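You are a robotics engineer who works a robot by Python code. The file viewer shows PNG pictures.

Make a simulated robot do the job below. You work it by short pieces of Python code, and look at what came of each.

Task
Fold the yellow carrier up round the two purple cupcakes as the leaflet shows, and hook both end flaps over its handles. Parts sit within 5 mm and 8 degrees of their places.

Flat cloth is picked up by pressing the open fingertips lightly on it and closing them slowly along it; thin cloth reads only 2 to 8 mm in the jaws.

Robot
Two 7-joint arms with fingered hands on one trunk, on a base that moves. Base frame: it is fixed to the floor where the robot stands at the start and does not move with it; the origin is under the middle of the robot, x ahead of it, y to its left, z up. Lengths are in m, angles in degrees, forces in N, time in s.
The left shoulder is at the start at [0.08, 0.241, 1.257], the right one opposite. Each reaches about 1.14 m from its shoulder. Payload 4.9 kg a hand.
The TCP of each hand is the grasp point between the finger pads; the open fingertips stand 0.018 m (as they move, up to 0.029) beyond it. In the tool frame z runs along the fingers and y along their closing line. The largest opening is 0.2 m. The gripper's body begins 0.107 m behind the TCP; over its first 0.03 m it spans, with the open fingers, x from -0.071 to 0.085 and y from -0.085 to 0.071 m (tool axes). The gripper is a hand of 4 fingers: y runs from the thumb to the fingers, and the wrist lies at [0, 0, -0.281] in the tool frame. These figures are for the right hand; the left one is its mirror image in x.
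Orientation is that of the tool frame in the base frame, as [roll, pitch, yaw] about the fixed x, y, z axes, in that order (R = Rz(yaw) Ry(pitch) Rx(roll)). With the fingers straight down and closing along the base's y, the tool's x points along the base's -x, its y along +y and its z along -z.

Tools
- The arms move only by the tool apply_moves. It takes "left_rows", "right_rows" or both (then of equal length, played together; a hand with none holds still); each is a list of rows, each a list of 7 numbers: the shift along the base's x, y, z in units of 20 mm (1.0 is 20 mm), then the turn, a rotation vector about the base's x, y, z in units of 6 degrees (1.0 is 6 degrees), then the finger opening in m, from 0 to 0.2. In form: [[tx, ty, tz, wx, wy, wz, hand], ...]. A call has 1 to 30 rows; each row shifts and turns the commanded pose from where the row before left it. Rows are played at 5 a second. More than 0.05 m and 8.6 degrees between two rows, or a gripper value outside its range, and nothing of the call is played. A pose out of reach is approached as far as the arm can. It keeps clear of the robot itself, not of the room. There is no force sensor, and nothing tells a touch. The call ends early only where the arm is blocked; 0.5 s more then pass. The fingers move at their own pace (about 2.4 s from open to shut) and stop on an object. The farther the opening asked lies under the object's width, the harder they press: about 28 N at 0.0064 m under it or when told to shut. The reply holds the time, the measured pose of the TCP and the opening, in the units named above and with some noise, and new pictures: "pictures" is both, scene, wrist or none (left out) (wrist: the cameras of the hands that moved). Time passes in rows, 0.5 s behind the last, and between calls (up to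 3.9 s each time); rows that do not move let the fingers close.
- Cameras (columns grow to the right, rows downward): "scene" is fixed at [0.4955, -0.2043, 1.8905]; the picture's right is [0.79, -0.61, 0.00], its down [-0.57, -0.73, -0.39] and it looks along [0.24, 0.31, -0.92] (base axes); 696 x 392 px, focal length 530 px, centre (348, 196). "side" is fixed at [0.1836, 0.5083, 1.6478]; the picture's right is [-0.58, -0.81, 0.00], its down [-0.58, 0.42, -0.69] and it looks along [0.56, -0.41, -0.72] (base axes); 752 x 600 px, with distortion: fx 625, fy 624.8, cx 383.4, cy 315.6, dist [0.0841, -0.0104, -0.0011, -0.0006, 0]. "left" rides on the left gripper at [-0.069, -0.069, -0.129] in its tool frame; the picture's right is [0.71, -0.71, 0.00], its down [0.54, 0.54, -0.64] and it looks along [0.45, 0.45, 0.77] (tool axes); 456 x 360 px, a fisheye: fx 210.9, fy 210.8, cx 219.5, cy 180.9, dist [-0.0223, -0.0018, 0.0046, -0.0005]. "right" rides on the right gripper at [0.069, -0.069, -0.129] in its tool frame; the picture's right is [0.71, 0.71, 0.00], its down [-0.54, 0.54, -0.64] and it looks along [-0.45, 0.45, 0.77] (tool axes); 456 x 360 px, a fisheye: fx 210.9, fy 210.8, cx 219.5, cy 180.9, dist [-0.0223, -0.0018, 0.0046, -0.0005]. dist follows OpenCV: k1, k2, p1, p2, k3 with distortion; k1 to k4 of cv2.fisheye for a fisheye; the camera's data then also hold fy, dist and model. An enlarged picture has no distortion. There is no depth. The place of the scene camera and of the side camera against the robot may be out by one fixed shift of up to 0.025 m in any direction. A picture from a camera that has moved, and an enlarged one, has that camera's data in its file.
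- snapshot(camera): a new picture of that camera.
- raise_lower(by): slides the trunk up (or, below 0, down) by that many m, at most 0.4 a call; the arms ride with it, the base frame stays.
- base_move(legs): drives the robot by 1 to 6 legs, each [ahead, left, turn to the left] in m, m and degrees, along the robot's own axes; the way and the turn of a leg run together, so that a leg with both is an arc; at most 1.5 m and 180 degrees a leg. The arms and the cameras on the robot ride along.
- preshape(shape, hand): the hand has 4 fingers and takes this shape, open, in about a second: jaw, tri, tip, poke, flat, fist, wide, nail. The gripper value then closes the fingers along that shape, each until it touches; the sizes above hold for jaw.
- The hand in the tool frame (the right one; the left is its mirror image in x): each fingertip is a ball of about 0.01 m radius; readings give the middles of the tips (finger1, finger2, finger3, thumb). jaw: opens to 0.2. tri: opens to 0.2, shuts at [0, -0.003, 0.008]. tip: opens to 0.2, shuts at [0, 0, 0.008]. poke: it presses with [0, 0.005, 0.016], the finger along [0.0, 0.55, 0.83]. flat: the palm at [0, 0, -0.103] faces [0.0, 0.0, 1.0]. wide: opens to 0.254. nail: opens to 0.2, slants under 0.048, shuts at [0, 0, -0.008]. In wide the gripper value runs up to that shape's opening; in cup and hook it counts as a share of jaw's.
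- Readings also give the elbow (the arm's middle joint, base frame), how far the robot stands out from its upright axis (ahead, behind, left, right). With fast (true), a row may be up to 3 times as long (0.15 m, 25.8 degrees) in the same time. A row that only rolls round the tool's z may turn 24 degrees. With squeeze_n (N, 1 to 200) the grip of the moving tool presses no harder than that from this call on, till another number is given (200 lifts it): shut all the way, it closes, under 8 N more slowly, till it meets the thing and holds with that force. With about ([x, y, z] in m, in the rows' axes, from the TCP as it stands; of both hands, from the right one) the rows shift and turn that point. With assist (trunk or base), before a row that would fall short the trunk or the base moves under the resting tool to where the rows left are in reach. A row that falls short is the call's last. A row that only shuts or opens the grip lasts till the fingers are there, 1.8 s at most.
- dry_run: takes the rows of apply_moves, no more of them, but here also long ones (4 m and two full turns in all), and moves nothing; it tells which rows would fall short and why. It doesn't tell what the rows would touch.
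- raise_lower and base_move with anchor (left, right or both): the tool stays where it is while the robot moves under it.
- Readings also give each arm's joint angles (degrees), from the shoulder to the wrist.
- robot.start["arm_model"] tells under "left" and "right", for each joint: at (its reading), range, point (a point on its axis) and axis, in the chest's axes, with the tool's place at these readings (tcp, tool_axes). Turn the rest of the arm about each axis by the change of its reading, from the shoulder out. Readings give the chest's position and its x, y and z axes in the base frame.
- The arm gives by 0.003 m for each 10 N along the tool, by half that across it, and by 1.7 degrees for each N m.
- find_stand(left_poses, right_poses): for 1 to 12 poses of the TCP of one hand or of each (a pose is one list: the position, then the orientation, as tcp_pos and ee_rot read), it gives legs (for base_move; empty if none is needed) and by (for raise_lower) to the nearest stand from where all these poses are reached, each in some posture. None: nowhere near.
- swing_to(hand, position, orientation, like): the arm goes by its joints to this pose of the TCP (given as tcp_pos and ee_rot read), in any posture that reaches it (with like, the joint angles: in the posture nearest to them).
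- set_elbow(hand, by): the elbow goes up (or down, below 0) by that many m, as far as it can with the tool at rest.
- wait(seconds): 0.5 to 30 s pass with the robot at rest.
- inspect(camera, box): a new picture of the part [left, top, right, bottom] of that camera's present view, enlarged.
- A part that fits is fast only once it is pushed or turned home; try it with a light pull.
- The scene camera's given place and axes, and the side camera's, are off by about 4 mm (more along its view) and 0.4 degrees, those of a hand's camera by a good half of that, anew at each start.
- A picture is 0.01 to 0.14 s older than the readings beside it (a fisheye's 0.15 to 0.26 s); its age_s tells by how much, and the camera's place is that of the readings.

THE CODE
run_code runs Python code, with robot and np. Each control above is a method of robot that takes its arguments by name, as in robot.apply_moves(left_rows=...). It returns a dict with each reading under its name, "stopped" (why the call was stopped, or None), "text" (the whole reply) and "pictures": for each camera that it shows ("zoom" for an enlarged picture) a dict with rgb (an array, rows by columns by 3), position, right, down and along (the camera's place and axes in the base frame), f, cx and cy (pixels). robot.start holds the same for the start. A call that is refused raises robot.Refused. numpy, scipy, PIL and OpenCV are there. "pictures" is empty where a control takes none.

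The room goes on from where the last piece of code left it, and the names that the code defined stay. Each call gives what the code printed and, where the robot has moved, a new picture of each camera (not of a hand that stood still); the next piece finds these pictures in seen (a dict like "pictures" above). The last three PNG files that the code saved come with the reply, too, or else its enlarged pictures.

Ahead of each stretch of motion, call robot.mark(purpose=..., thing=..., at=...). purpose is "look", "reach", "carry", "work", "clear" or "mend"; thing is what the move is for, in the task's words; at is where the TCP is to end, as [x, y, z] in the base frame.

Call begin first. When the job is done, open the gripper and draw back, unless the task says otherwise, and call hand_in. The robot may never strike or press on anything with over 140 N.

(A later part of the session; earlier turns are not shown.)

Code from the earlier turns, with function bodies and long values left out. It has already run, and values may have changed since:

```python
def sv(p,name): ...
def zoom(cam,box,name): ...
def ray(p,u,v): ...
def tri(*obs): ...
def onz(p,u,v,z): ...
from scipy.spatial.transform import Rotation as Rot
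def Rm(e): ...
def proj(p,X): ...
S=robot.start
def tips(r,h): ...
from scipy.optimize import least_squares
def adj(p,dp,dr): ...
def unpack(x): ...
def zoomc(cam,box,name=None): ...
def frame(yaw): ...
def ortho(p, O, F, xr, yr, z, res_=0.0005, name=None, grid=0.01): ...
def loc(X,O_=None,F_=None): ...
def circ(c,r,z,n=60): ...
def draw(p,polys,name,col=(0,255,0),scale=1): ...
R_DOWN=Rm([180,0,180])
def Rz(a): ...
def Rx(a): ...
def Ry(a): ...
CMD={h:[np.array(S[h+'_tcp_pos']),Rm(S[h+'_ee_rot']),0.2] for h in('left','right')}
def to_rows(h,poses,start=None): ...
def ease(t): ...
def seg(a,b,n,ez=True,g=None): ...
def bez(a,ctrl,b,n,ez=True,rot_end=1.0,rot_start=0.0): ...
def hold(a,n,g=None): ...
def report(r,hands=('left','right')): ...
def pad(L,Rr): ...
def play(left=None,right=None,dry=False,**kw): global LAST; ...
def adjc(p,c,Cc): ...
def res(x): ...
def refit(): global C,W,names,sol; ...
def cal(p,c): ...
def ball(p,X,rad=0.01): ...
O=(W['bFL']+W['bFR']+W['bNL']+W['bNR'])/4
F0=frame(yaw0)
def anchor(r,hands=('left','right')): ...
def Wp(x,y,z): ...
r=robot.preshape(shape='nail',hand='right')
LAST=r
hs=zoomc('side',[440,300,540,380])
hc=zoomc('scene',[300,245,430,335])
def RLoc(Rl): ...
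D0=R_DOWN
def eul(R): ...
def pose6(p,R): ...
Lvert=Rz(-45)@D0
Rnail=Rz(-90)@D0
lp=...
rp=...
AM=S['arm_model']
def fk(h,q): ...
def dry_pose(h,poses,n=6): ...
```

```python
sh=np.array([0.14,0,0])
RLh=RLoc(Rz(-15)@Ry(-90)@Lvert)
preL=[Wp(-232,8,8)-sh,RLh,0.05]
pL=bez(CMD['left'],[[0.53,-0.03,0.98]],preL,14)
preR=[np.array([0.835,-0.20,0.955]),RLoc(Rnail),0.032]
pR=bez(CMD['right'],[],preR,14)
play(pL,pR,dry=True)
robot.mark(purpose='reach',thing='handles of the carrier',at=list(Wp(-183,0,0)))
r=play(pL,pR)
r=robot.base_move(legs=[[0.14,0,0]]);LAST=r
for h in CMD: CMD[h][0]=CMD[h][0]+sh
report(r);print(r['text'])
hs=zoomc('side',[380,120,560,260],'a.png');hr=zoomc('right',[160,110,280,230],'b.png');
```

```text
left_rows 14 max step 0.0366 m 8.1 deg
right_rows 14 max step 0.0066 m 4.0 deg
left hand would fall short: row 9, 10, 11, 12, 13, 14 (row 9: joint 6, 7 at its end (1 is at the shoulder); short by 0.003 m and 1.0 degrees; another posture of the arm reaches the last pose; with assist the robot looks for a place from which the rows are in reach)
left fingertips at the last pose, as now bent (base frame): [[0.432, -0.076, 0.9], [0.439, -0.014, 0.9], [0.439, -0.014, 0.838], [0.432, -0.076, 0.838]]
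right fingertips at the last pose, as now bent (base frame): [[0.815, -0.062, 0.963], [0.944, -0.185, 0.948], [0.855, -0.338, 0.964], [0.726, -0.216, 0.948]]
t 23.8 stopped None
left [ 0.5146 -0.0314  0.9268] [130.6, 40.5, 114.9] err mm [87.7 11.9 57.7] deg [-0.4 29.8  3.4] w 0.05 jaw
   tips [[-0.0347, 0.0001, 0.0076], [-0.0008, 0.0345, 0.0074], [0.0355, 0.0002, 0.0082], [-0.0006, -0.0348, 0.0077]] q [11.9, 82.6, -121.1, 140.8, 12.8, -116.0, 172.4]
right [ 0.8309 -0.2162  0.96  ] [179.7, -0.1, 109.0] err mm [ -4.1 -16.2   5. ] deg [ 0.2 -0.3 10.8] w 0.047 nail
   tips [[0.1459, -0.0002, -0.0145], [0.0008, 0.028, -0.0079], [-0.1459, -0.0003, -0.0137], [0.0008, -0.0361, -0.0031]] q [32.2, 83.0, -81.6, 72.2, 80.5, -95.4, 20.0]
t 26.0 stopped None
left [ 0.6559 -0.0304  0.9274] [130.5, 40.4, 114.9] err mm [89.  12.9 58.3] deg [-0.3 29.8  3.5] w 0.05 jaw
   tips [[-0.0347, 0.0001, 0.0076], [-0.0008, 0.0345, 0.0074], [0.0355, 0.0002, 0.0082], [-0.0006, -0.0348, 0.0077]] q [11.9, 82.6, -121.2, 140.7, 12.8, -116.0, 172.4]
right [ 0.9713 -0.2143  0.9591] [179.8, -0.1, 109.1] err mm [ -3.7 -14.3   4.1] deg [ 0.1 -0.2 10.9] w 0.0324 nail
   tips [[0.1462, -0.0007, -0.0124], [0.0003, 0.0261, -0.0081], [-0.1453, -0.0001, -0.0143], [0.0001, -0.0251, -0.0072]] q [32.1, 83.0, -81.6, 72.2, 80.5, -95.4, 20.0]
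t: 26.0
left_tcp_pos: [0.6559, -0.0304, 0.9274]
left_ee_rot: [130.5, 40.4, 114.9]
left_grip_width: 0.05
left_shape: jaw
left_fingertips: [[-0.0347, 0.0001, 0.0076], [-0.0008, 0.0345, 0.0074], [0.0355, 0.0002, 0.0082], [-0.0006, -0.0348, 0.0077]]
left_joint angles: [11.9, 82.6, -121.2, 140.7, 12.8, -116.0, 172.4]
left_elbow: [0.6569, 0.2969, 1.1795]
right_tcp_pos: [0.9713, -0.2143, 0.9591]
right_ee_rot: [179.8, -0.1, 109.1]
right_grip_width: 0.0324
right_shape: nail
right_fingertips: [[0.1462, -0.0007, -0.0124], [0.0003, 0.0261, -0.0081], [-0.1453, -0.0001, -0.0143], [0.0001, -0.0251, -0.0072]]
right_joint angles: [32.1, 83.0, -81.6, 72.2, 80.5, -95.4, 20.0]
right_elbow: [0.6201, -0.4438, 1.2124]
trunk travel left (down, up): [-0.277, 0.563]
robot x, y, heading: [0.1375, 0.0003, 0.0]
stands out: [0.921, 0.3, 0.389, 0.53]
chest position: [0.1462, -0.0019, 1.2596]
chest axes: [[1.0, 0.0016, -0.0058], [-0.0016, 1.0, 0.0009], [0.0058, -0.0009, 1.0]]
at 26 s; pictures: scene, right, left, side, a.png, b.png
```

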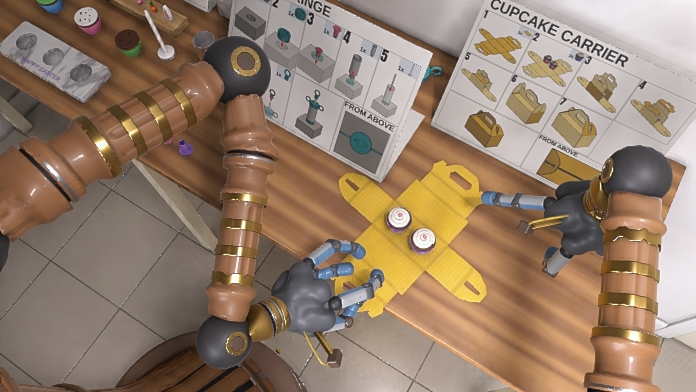

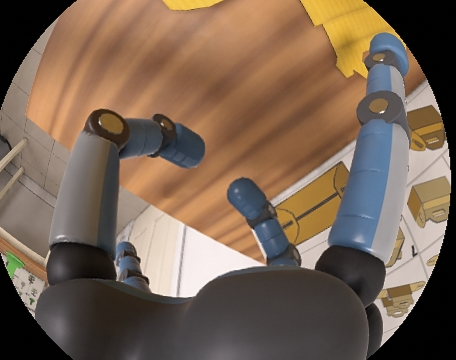

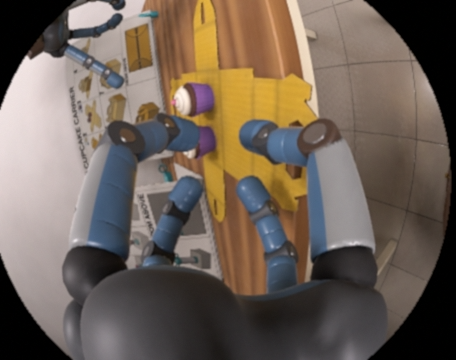

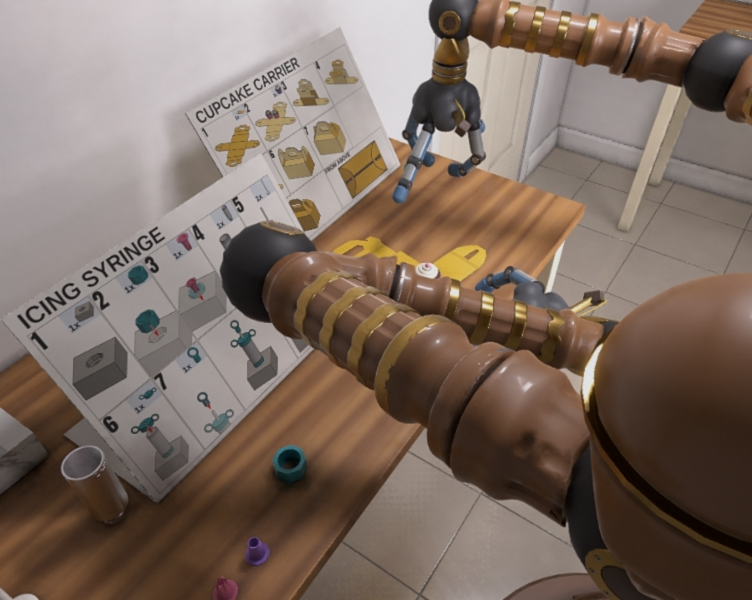

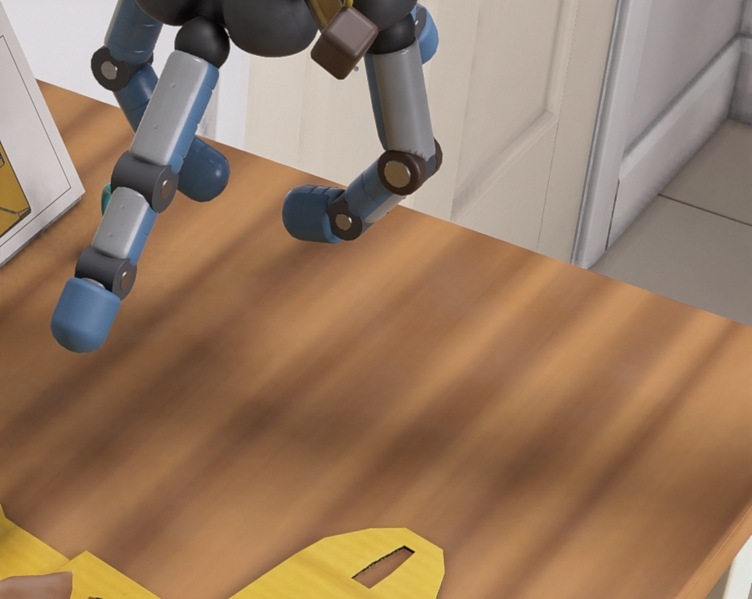

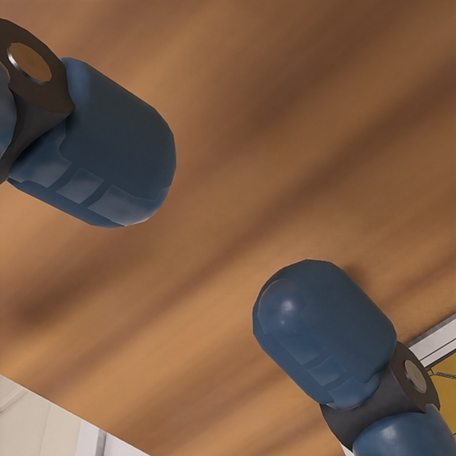

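```python
for h in CMD: CMD[h][0]=np.array(LAST[h+'_tcp_pos']);CMD[h][1]=Rm(LAST[h+'_ee_rot'])
print(loc(CMD['left'][0]),loc(CMD['right'][0]))
def chain(t1,t2,t3,s=-1,d=46.0,y=0.0):
    # side s=-1 near, +1 far; returns crease points, grip point and handle angle (carrier frame, mm)
    a1=np.radians(t1);a2=np.radians(t1+t2);a3=np.radians(t1+t2-t3)
    A=np.array([s*36,y,-0.8]);B=A+66.5*np.array([s*np.cos(a1),0,np.sin(a1)]);Cc=B+35*np.array([s*np.cos(a2),0,np.sin(a2)])
    G=Cc+d*np.array([s*np.cos(a3),0,np.sin(a3)])
    return A,B,Cc,G,t1+t2-t3
def dry_list(h,poses):
    r=robot.dry_run(**{h+'_rows':to_rows(h,poses)});return r['text'].split(h+' fingertips')[0][:330]
for roll in(0,90,-90):
  for yw in(15,25):
    R0=Rz(-yw)@Ry(-90)@Lvert@Rz(roll)
    ps=seg(CMD['left'],[Wp(-230,8,30),RLoc(Ry(10)@R0),0.05],5,False)+[[Wp(-228,8,0),RLoc(R0),0.05],[Wp(-190,0,0),RLoc(R0),0.05]]
    for t in[(0,0,0),(15,0,0),(30,0,0),(45,0,0),(60,0,0),(75,0,0),(90,0,0),(90,20,0),(90,30,30),(90,60,70),(90,100,110)]:
        G,ph=chain(*t)[3:];ps.append([Wp(G[0],G[1]-40,G[2]),RLoc(Ry(ph)@R0),0])
    print(roll,yw,dry_list('left',ps))
```

```text
[-142.1212    7.9935   66.3308] [ 143.7225 -219.1403   98.0308]
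0 15 left hand would fall short: row 1, 2, 3, 4, 5, 6, 7, 8, 9, 10 (row 1: joint 6, 7 at its end (1 is at the shoulder); short by 0.017 m and 4.0 degrees; another posture of the arm reaches the last pose; with assist the robot looks for a place from which the rows are in reach)

0 25 left hand would fall short: row 1, 2, 3, 4, 5, 6 (row 1: joint 6, 7 at its end (1 is at the shoulder); short by 0.015 m and 4.0 degrees; another posture of the arm reaches the last pose; with assist the robot looks for a place from which the rows are in reach)

90 15 left hand would fall short: row 1, 2, 3, 4, 5, 6, 7, 8, 9 (row 1: joint 6, 7 at its end (1 is at the shoulder); short by 0.015 m and 12.0 degrees; another posture of the arm reaches the last pose; with assist the robot looks for a place from which the rows are in reach)

90 25 left hand would fall short: row 1, 2, 3, 4, 5, 6, 7, 8, 9 (row 1: joint 6, 7 at its end (1 is at the shoulder); short by 0.015 m and 12.0 degrees; another posture of the arm reaches the last pose; with assist the robot looks for a place from which the rows are in reach)

-90 15 left hand would fall short: row 1, 4, 5, 6, 7, 8, 9, 10, 14, 15, 16, 17 (row 1: joint 6, 7 at its end (1 is at the shoulder); short by 0.014 m and 12.0 degrees; another posture of the arm reaches the last pose; with assist the robot looks for a place from which the rows are in reach)

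-90 25 left hand would fall short: row 4, 5, 6, 7, 8, 9, 10, 14, 15, 16, 17, 18 (row 4: joint 3, 7 at its end (1 is at the shoulder); short by 0.013 m and 12.0 degrees; another posture of the arm reaches the last pose; with assist the robot looks for a place from which the rows are in reach)
at 26 s; pictures: scene, side
```

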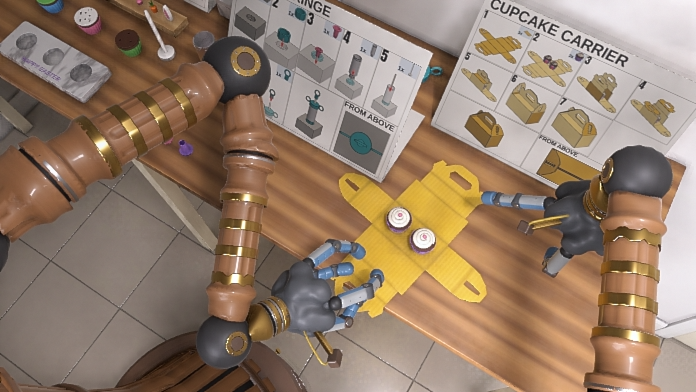

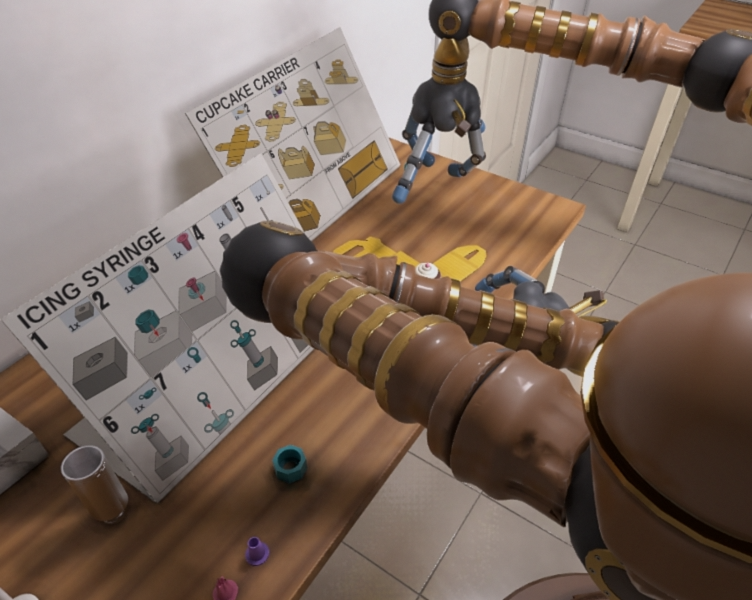

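```python
def ik(h,p,R,q0,r=None,wq=0.002):
    r=r or LAST;A=np.array(r['chest axes']).T;c=np.array(r['chest position'])
    pc=A.T@(p-c)+np.array([-0.0045,-0.002,0.0045]);Rc=A.T@R
    rg=np.array(AM[h]['range']);mid=rg.mean(1);half=(rg[:,1]-rg[:,0])/2
    def f(q):
        a,B,_,_=fk(h,q)
        return np.r_[(a-pc)*10,Rot.from_matrix(B@Rc.T).as_rotvec()*3,0.02*((q-mid)/half)**5,wq*0.02*(q-q0)]
    s=least_squares(f,np.clip(q0,rg[:,0]+1e-3,rg[:,1]-1e-3),bounds=(rg[:,0],rg[:,1]),max_nfev=60)
    return s.x,np.linalg.norm(s.fun[:6]),A@fk(h,s.x)[2][3]+c
q0=np.array(LAST['left_joint angles'])
for roll in(0,90):
  for yw in(15,25,35):
    R0=Rz(-yw)@Ry(-90)@Lvert@Rz(roll);q=q0.copy()
    for pt,ph in(([-225,0,0],0),([-190,0,0],0),([-190,-40,0],0),([-163,-40,73],30),([-110,-40,127],60)):
        q,e,el=ik('left',Wp(*pt),RLoc(Ry(ph)@R0),q);print(roll,yw,pt,q.round(),round(e,3),el.round(2))
```

```text
0 15 [-225, 0, 0] [  42.   36. -144.  124.  -71. -101.  131.] 0.0 [0.41 0.38 0.88]
0 15 [-190, 0, 0] [  45.   37. -141.  124.  -68.  -97.  132.] 0.0 [0.41 0.39 0.88]
0 15 [-190, -40, 0] [  41.   32. -136.  120.  -69.  -94.  129.] 0.0 [0.4  0.36 0.86]
0 15 [-163, -40, 73] [  49.   11. -112.  139.  -39.  -94.   94.] 0.0 [0.29 0.27 0.82]
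0 15 [-110, -40, 127] [  83.  -52. -107.  133.  -47. -100.   35.] 0.0 [ 0.22 -0.12  1.  ]
0 25 [-225, 0, 0] [  40.   45. -147.  128.  -67.  -98.  137.] 0.0 [0.46 0.41 0.92]
0 25 [-190, 0, 0] [  45.   45. -145.  127.  -66.  -91.  138.] 0.0 [0.44 0.43 0.92]
0 25 [-190, -40, 0] [  41.   41. -140.  124.  -65.  -89.  135.] 0.0 [0.44 0.4  0.9 ]
0 25 [-163, -40, 73] [  51.   26. -117.  143.  -26.  -89.  106.] 0.0 [0.36 0.35 0.85]
0 25 [-110, -40, 127] [ 31.  66. -86. 137.  41. -93. 141.] 0.0 [0.59 0.41 1.08]
0 35 [-225, 0, 0] [  30.   56. -147.  130.  -60.  -99.  146.] 0.153 [0.54 0.4  0.98]
0 35 [-190, 0, 0] [  40.   56. -147.  129.  -63.  -88.  146.] 0.021 [0.5  0.45 0.98]
0 35 [-190, -40, 0] [  44.   48. -143.  126.  -64.  -79.  139.] 0.0 [0.46 0.44 0.93]
0 35 [-163, -40, 73] [  54.   39. -120.  144.  -17.  -78.  117.] 0.0 [0.4  0.43 0.9 ]
0 35 [-110, -40, 127] [ 39.  54. -84. 139.  37. -86. 129.] 0.0 [0.53 0.44 1.  ]
90 15 [-225, 0, 0] [ -35.   99. -147.  129.   48. -115.  130.] 1.06 [ 0.57 -0.04  1.29]
90 15 [-190, 0, 0] [ -25.   97. -147.  128.   34. -115.  122.] 1.001 [0.62 0.03 1.28]
90 15 [-190, -40, 0] [ -29.   96. -147.  123.   35. -115.  121.] 0.842 [0.6  0.   1.27]
90 15 [-163, -40, 73] [  -6.  101. -130.  139.   29. -106.  110.] 0.0 [0.66 0.16 1.32]
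90 15 [-110, -40, 127] [ 23.  94. -97. 133.  55. -83.  74.] 0.0 [0.65 0.38 1.29]
90 25 [-225, 0, 0] [  40.   45. -147.  128.  -67.  -98.   47.] 0.0 [0.46 0.41 0.92]
90 25 [-190, 0, 0] [  43.   46. -145.  127.  -65.  -92.   48.] 0.0 [0.45 0.43 0.93]
90 25 [-190, -40, 0] [  40.   42. -139.  124.  -64.  -90.   45.] 0.0 [0.45 0.39 0.9 ]
90 25 [-163, -40, 73] [  50.   26. -116.  143.  -26.  -89.   17.] 0.0 [0.36 0.36 0.85]
90 25 [-110, -40, 127] [ 31.  83. -94. 137.  46. -81.  64.] 0.0 [0.62 0.43 1.2 ]
90 35 [-225, 0, 0] [  30.   57. -147.  130.  -60.  -99.   56.] 0.154 [0.54 0.4  0.98]
90 35 [-190, 0, 0] [  40.   56. -147.  129.  -63.  -88.   56.] 0.022 [0.5  0.45 0.98]
90 35 [-190, -40, 0] [  41.   50. -142.  126.  -63.  -83.   51.] 0.0 [0.48 0.43 0.95]
90 35 [-163, -40, 73] [  49.   45. -120.  144.  -17.  -80.   33.] 0.0 [0.44 0.44 0.93]
90 35 [-110, -40, 127] [ 39.  73. -94. 139.  40. -73.  55.] 0.0 [0.58 0.48 1.13]
at 26 s; pictures: none, as the robot has not moved
```

```python
print(loc(CMD['left'][0]), (F0.T@CMD['left'][1])[:,2])
for ph in(40,45,50):
  for yw in(5,12,20):
    R0=Rz(-yw)@Ry(-90)@Lvert;q=q0.copy()
    ps=seg(CMD['left'],[Wp(-190,0,45),RLoc(Ry(ph)@R0),0.065],4,False)+[[Wp(-200,0,8),RLoc(Ry(ph)@R0),0.065],[Wp(-170,0,8),RLoc(Ry(ph)@R0),0.065],[Wp(-150,0,90),RLoc(Ry(ph)@R0),0.065]]
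    q,e,el=ik('left',ps[4][0],ps[4][1],q)
    print(ph,yw,q.round(),round(e,3),el.round(2),dry_list('left',ps)[:150].strip())
```

```text
[-142.1212    7.9935   66.3308] [ 0.8492 -0.185  -0.4946]
40 5 [  12.   72. -117.  138.   18. -115.  172.] 0.21 [0.64 0.29 1.11] left hand would fall short: row 1, 2, 3, 4, 5 (row 1: joint 6, 7 at its end (1 is at the shoulder); short by 0.007 m and 1.0 degrees; another posture
40 12 [  15.   69. -119.  141.    9. -115.  168.] 0.002 [0.63 0.31 1.08] every row is in reach
40 20 [  53.   32. -125.  143.  -21.  -97.  119.] 0.0 [0.38 0.39 0.87] every row is in reach
45 5 [  12.   72. -114.  138.   23. -115.  172.] 0.083 [0.64 0.29 1.1 ] left hand would fall short: row 3, 4, 5 (row 3: joint 6, 7 at its end (1 is at the shoulder); short by 0.009 m and 2.0 degrees; another posture of the
45 12 [  54.   17. -119.  141.  -25. -105.  104.] 0.0 [0.31 0.31 0.83] every row is in reach
45 20 [  55.   29. -121.  144.  -15.  -99.  115.] 0.0 [0.36 0.38 0.86] every row is in reach
50 5 [  14.   69. -110.  138.   27. -115.  169.] 0.001 [0.63 0.3  1.09] every row is in reach
50 12 [  49.   15. -110.  141.  -19. -109.  103.] 0.001 [0.32 0.29 0.83] every row is in reach
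50 20 [  55.   26. -116.  144.   -9. -101.  113.] 0.0 [0.35 0.37 0.85] every row is in reach
at 26 s; pictures: scene, side
```

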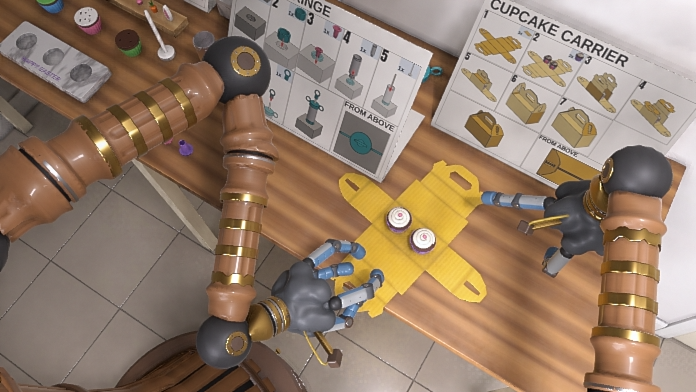

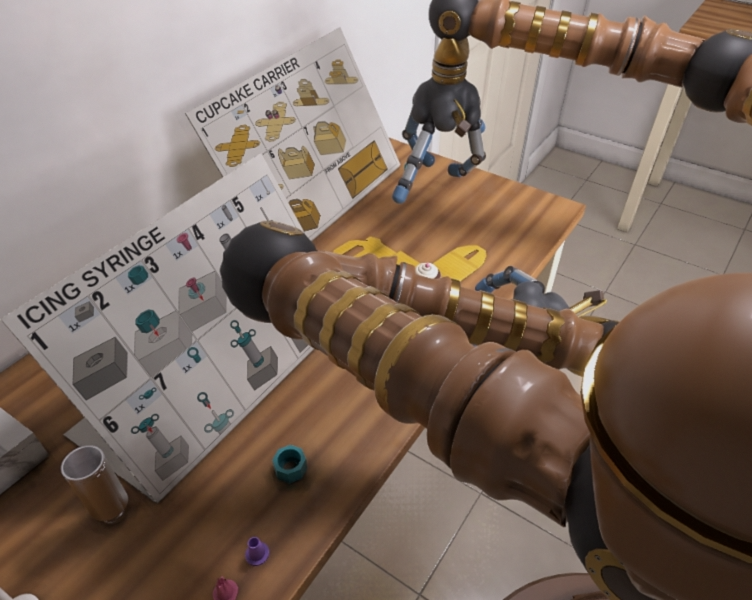

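```python
def go(left=None,right=None,**kw):
    l,rr=pad(left,right);a={}
    if l:a['left_rows']=to_rows('left',l)
    if rr:a['right_rows']=to_rows('right',rr)
    t=robot.dry_run(**a)['text']
    if 'fall short' in t:
        print('NOT PLAYED:',t[:600]);raise RuntimeError('dry run')
    return play(left,right,**kw)
def jawtips(p,R,w):
    r=w/2+0.01;return p+np.array([[r,0,.008],[0,r,.008],[-r,0,.008],[0,-r,.008]])@R.T
RL0=Rz(-15)@Ry(-90)@Lvert
RL45=RLoc(Ry(45)@RL0)
def hookpose(M,w,R=RL45):
    t=jawtips(np.zeros(3),R,w);lo=t[np.argsort(t[:,2])[:2]].mean(0)
    return [Wp(*M)-lo,R,w]
k1=hookpose([-214,2,-14],0.056);k2=hookpose([-183.5,2,-18.5],0.056)
pL=bez(CMD['left'],[Wp(-205,2,55)],k1,8,rot_end=0.7)+bez(k1,[hookpose([-210,2,-21],0.056)[0]],k2,4)
for q in pL[4:]: print(loc(jawtips(*q)).round().tolist())
hovR=[Wp(183,-50,40),RLoc(Rnail),0.032]
pR=bez(CMD['right'],[Wp(180,-130,70)],hovR,12)
robot.mark(purpose='reach',thing='handles of the carrier',at=list(k2[0]))
r=go(pL,pR)
print(loc(tips(r,'left')).round(1),r['left_elbow'])
zoomc('left',[150,70,310,230],'a.png');zoomc('right',[140,70,300,230],'b.png');
```

```text
[[-204.0, 28.0, 8.0], [-166.0, 27.0, 47.0], [-176.0, -24.0, 56.0], [-214.0, -24.0, 17.0]]
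[[-208.0, 27.0, -2.0], [-170.0, 27.0, 36.0], [-180.0, -24.0, 46.0], [-218.0, -24.0, 8.0]]
[[-209.0, 28.0, -12.0], [-171.0, 28.0, 26.0], [-181.0, -24.0, 36.0], [-219.0, -24.0, -2.0]]
[[-209.0, 28.0, -19.0], [-171.0, 28.0, 19.0], [-181.0, -24.0, 29.0], [-219.0, -24.0, -9.0]]
[[-207.0, 28.0, -21.0], [-169.0, 28.0, 17.0], [-178.0, -24.0, 26.0], [-216.0, -24.0, -12.0]]
[[-199.0, 28.0, -24.0], [-161.0, 28.0, 14.0], [-171.0, -24.0, 24.0], [-209.0, -24.0, -14.0]]
[[-188.0, 28.0, -24.0], [-150.0, 28.0, 14.0], [-160.0, -24.0, 24.0], [-198.0, -24.0, -14.0]]
[[-179.0, 28.0, -23.0], [-141.0, 28.0, 15.0], [-150.0, -24.0, 24.0], [-188.0, -24.0, -14.0]]
t 29.5 stopped None
left [ 0.6283 -0.0392  0.8654] [151.7, 39.1, 127.2] err mm [-0.6 -0.9 -1.6] deg [-0.2  0.1  0.4] w 0.0556 jaw
   tips [[-0.0384, 0.0, 0.0076], [-0.0002, 0.0383, 0.0077], [0.0388, -0.0006, 0.0078], [0.0, -0.0373, 0.0087]] q [30.7, 56.6, -114.2, 140.5, 2.5, -105.8, 147.8]
right [ 0.9844 -0.0416  0.9036] [-179.9, 0.1, 98.4] err mm [-1.6 -0.3  2.5] deg [-0.1  0.1  0.2] w 0.0324 nail
   tips [[0.1462, -0.0007, -0.0124], [0.0003, 0.0261, -0.0081], [-0.1453, -0.0001, -0.0143], [0.0001, -0.0251, -0.0072]] q [13.6, 80.1, -82.6, 59.3, 77.5, -91.2, 36.7]
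[[-151.1  -24.8   23.4]
 [-141.4   27.5   13.3]
 [-180.3   27.2  -25.7]
 [-188.1  -24.7  -15.3]] [0.5522, 0.3992, 0.9982]
at 30 s; pictures: scene, right, left, side, a.png, b.png
```

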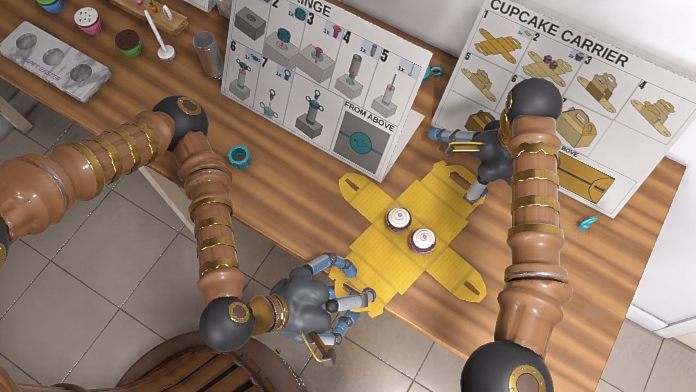

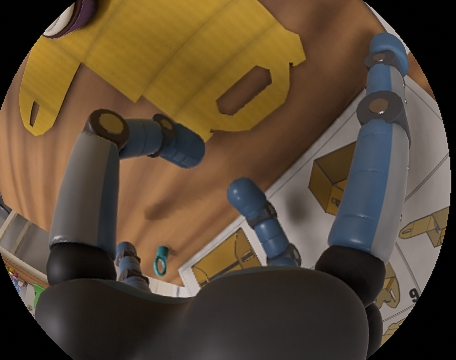

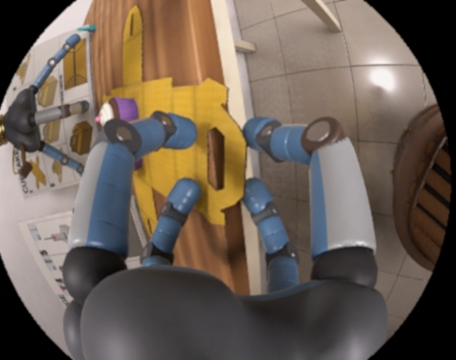

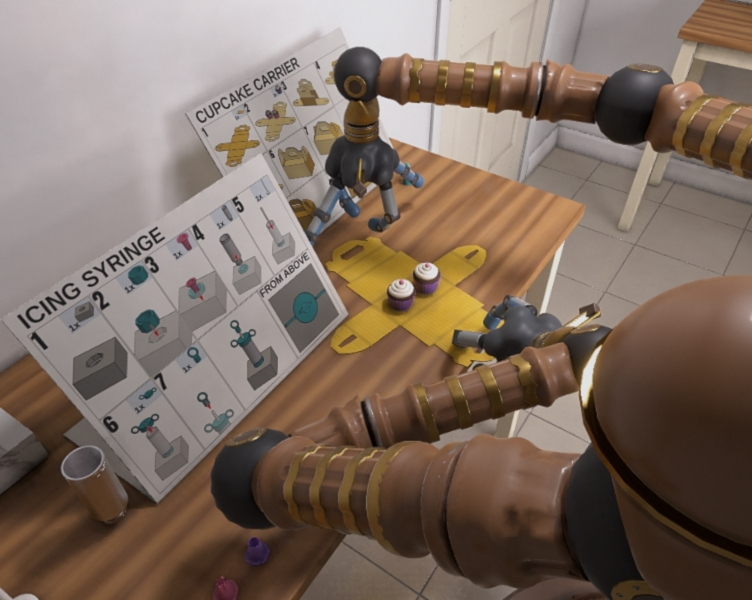

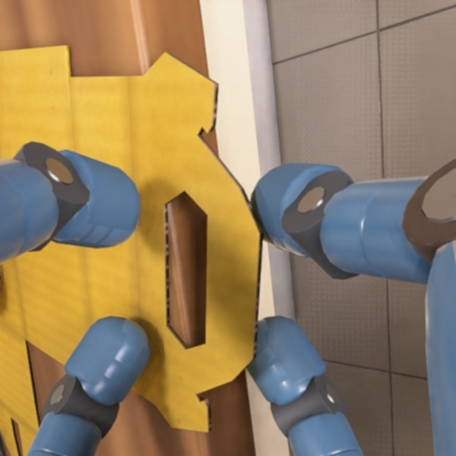

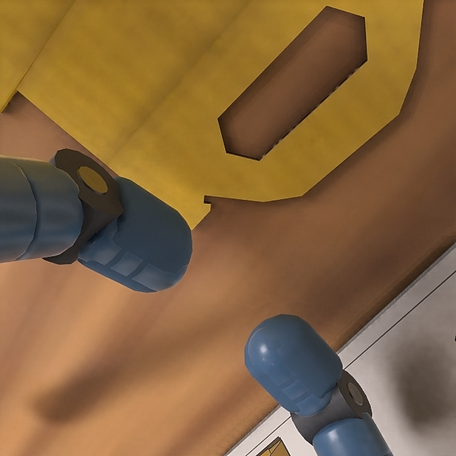

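```python
def arcM(th,r=146,s=-1):
    a=np.radians(th);u=np.array([s*np.cos(a),0,np.sin(a)]);n=np.array([-s*np.sin(a),0,np.cos(a)])
    return np.array([s*36,0,-0.8])+r*u,n,u
def hookarc(th,w):
    G,n,u=arcM(th);lat=(w/2+0.01)*707
    gap=10.8+lat*np.sin(np.radians(15))*np.sin(np.radians(45-th))
    return hookpose(G-gap*n+[0,1,0],w)
pL=[hookarc(t,w) for t,w in((1,0.054),(5,0.050),(10,0.046),(15,0.042),(19,0.039),(20,0.038))]
robot.mark(purpose='work',thing='near side wall of the carrier',at=list(Wp(*arcM(45)[0])))
r=go(pL,squeeze_n=15)
# wire model of the carrier
HND=np.array([(0,60),(8,60),(18,66),(37.5,58),(37,47.5),(35.5,45.5),(33.5,47),(31.5,44.5),(48.5,31),(56,20)]);HND=np.r_[HND,HND[::-1]*[1,-1]]
HOLE=np.array([(16,22),(25.7,28),(35.5,22),(35.5,-22),(25.7,-28),(16,-22),(16,22)])
FLP=np.array([(0,34.5),(19,32.5),(39,22.3),(51,11)]);FLP=np.r_[FLP,FLP[::-1]*[1,-1]]
SLOT=np.array([(6,5.5),(21,5.5),(41,3.2),(41,-3.2),(21,-5.5),(6,-5.5),(6,5.5)])
def side_pts(s,t1,t2,t3):
    A,B,Cc,G,ph=chain(t1,t2,t3,s);u=(G-Cc)/46;Y=np.array([0,1.,0])
    return [np.array([A+70*Y,B+70*Y,B-70*Y,A-70*Y,A+70*Y]),np.array([B+60*Y,Cc+60*Y,Cc-60*Y,B-60*Y]),Cc+np.outer(HND[:,0],u)+np.outer(HND[:,1],Y),Cc+np.outer(HOLE[:,0],u)+np.outer(HOLE[:,1],Y)]
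def end_pts(s,e1,e2):
    a=np.radians(e1);b=np.radians(e1+e2);A=np.array([0,s*70.5,-0.8]);B=A+66.5*np.array([0,s*np.cos(a),np.sin(a)]);u=np.array([0,s*np.cos(b),np.sin(b)]);X=np.array([1.,0,0])
    return [np.array([A+34.5*X,B+34.5*X,B-34.5*X,A-34.5*X,A+34.5*X]),B+np.outer(FLP[:,0],u)+np.outer(FLP[:,1],X),B+np.outer(SLOT[:,0],u)+np.outer(SLOT[:,1],X)]
ST=dict(x=0.,y=0.,yaw=0.,N=[20,0,0],F=[0,0,0],L=[0,0],R=[0,0])
def boxframe(st=None):
    st=st or ST;return Wp(st['x'],st['y'],0),F0@Rz(st['yaw'])
def Bp(x,y,z,st=None):
    o,f=boxframe(st);return o+f@np.array([x,y,z])/1000
def model(st=None,cups=True):
    st=st or ST;o,f=boxframe(st)
    pl=side_pts(-1,*st['N'])+side_pts(1,*st['F'])+end_pts(1,*st['L'])+end_pts(-1,*st['R'])
    out=[]
    for p in pl:
        d=np.concatenate([np.linspace(p[i],p[i+1],5) for i in range(len(p)-1)]);out.append(o+d@f.T/1000)
    if cups:
        for y in(31,-31): out.append(circ(Bp(0,y,0,st),0.025,o[2]+0.028))
    return out
def view(cam,box,name,scale=1,ov=True):
    z=zoomc(cam,box);draw(z,model() if ov else [],name,scale=scale,col=(0,90,255));return z
va=view('scene',[310,150,510,330],'a.png',1.5);vb=view('side',[315,220,525,380],'b.png');vc=view('left',[90,30,330,270],'c.png',2)
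```

```text
t 31.2 stopped None
left [ 0.6289 -0.038   0.916 ] [151.7, 39.1, 127.2] err mm [-1.5  1.1 -1.9] deg [-0.2  0.1  0.4] w 0.0349 jaw
   tips [[-0.0133, -0.0004, 0.0006], [-0.0001, 0.0141, 0.0004], [0.0141, -0.001, 0.0017], [0.0002, -0.0173, 0.0027]] q [28.4, 56.9, -106.3, 144.0, 7.5, -111.2, 144.8]
at 31 s; pictures: scene, left, side, a.png, b.png, c.png
```

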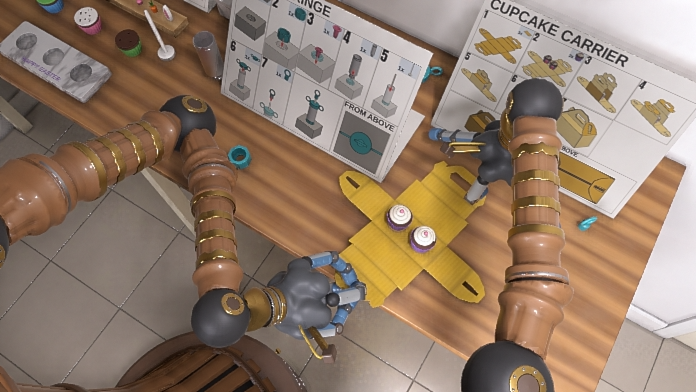

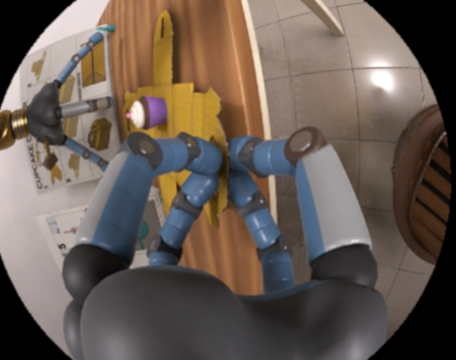

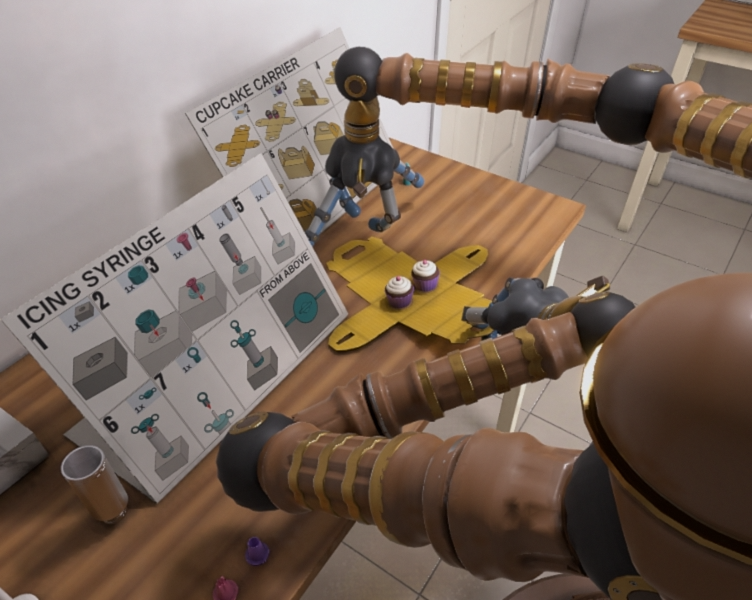

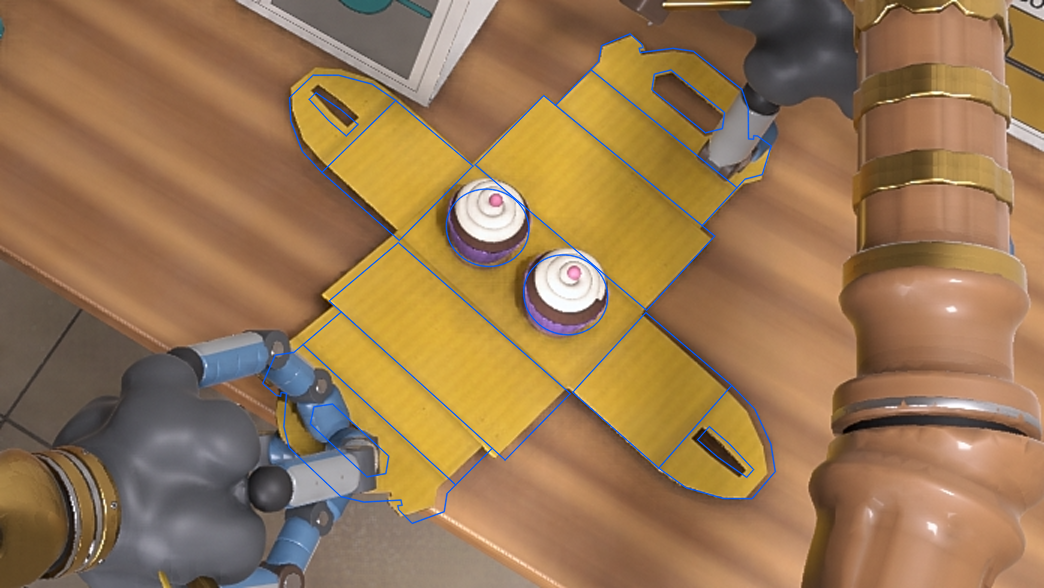

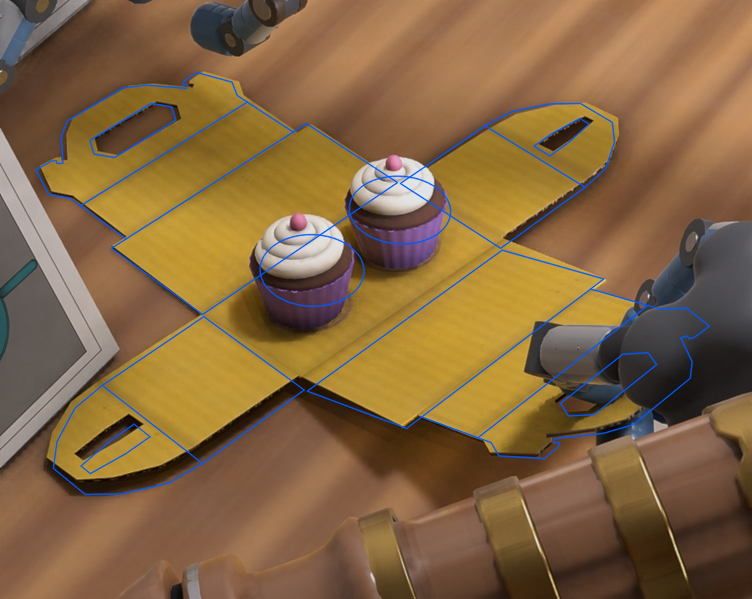

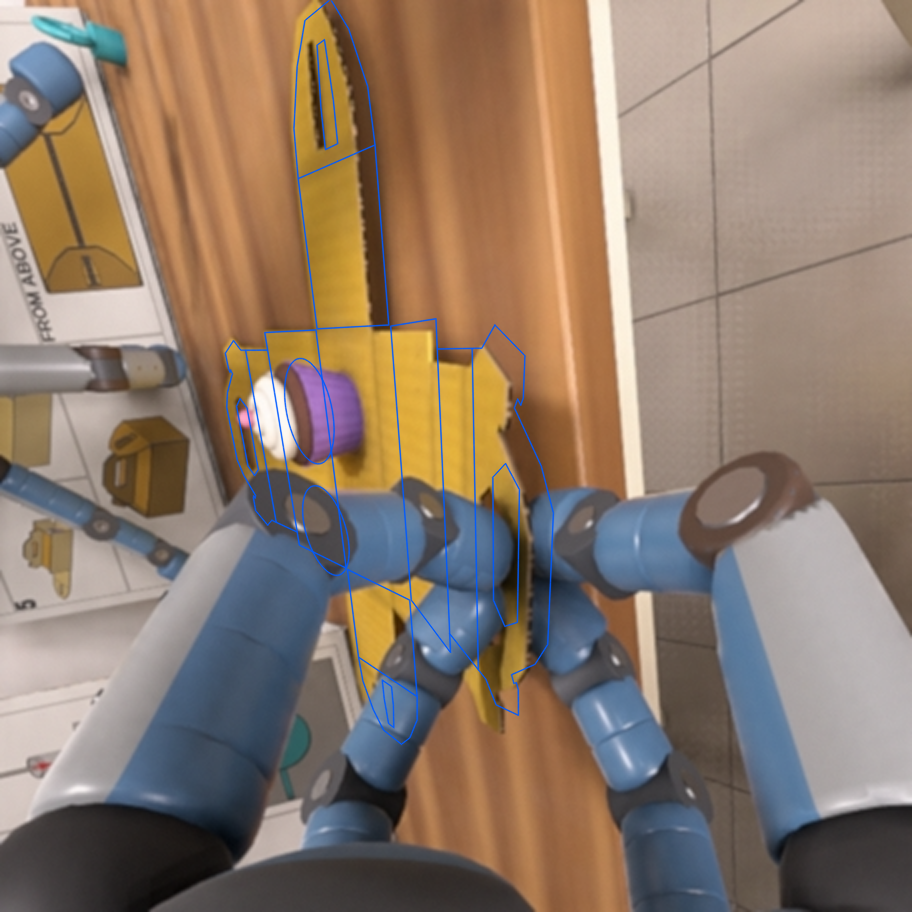

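```python
print(LAST['text'][:900])
a=zoomc('side',[385,280,515,360],'a.png');b=zoomc('scene',[320,215,440,315],'b.png');c=zoomc('left',[180,130,300,290],'c.png')
for n,s_,c_ in(('bNL',(300,376),(396,237)),('bNR',(505,241),(568,389)),('wNL',(405,427),(322,296)),('wNR',(603,279),(497,459)),('chL',(298.5,221.5),(496,201)),('chR',(393.5,162),(574,273))):
    X,e=tri((vb,*s_),(va,c_[0]/1.5,c_[1]/1.5));print(n,loc(X).round(1),e)
print(loc(tips(LAST,'left')).round(1))
```

```text
t: 31.2
left_tcp_pos: [0.6289, -0.038, 0.916]
left_ee_rot: [151.7, 39.1, 127.2]
left_grip_width: 0.0349
left_shape: jaw
left_fingertips: [[-0.0133, -0.0004, 0.0006], [-0.0001, 0.0141, 0.0004], [0.0141, -0.001, 0.0017], [0.0002, -0.0173, 0.0027]]
left_joint angles: [28.4, 56.9, -106.3, 144.0, 7.5, -111.2, 144.8]
left_elbow: [0.561, 0.3826, 1.0076]
right_tcp_pos: [0.9844, -0.0416, 0.9036]
right_ee_rot: [-179.9, 0.1, 98.4]
right_grip_width: 0.0324
right_shape: nail
right_fingertips: [[0.1462, -0.0007, -0.0124], [0.0003, 0.0261, -0.0081], [-0.1453, -0.0001, -0.0143], [0.0001, -0.0251, -0.0072]]
right_joint angles: [13.6, 80.0, -82.6, 59.3, 77.5, -91.1, 36.7]
right_elbow: [0.6607, -0.3041, 1.1885]
left joints allow a turn about the tool's z of: [360.0, -80.0]
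trunk travel left (down, up): [-0.277, 0.563]
robot x, y, heading: [0.1374, 0.0003, 0.0]
stands out: [0.937, 0.3, 0.457, 0.391]
chest p
bNL [-35.2  71.6   8.5] [0.0019, 0.0019]
bNR [-37.8 -68.6   7.7] [0.0005, 0.0005]
wNL [-100.5   73.4   26.9] [0.0001, 0.0001]
wNR [-101.3  -66.8   25.2] [0.0008, 0.0008]
chL [ 7.1 32.9 55.4] [0.0004, 0.0004]
chR [  4.3 -29.9  56.3] [0.0005, 0.0005]
[[-164.8   -5.1   62.8]
 [-160.8   13.9   59.9]
 [-174.7   12.8   44.5]
 [-179.    -8.1   46.6]]
at 31 s; pictures: a.png, b.png, c.png
```

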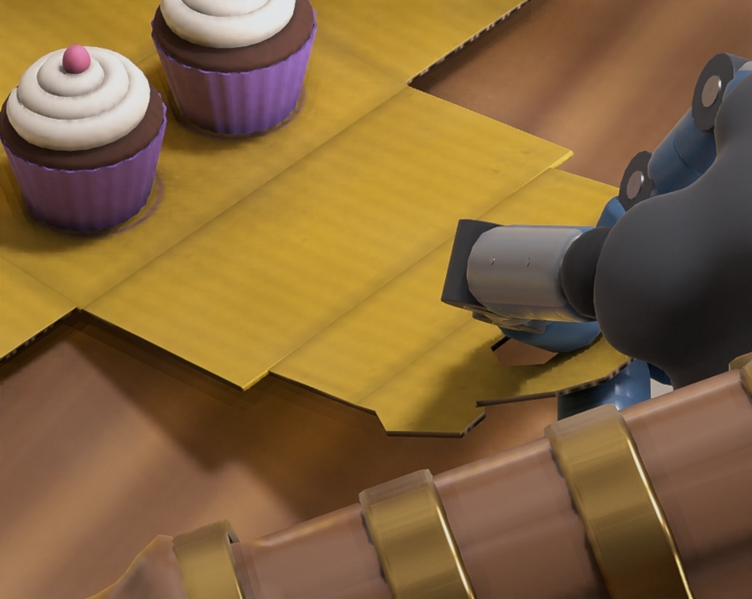

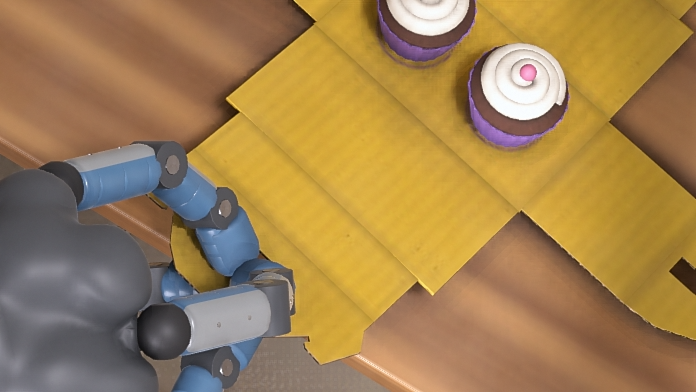

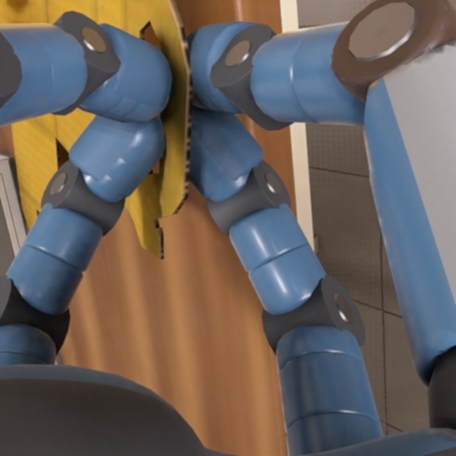

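```python
tg=[CMD['left'][0]+F0@[0,-0.037,0],CMD['left'][1],0.0]
robot.mark(purpose='carry',thing='yellow carrier',at=list(tg[0]))
r=go(seg(CMD['left'],tg,7))
ST.update(x=0,y=-35,yaw=0,N=[20,0,0])
va=view('scene',[310,150,510,330],'a.png',1.5);vb=view('side',[315,210,535,380],'b.png');vc=view('right',[150,30,330,210],'c.png',2)
```

```text
t 33.1 stopped None
left [ 0.6346 -0.0761  0.9159] [151.6, 39.1, 127.2] err mm [-1.1 -0.4 -2. ] deg [-0.1 -0.   0.4] w 0.0236 jaw
   tips [[-0.0136, 0.0002, 0.003], [-0.0013, 0.0131, 0.0029], [0.0128, -0.0009, 0.0043], [0.0002, -0.0157, 0.005]] q [21.8, 56.3, -102.5, 139.6, 8.3, -112.2, 145.5]
at 33 s; pictures: scene, left, side, a.png, b.png, c.png
```

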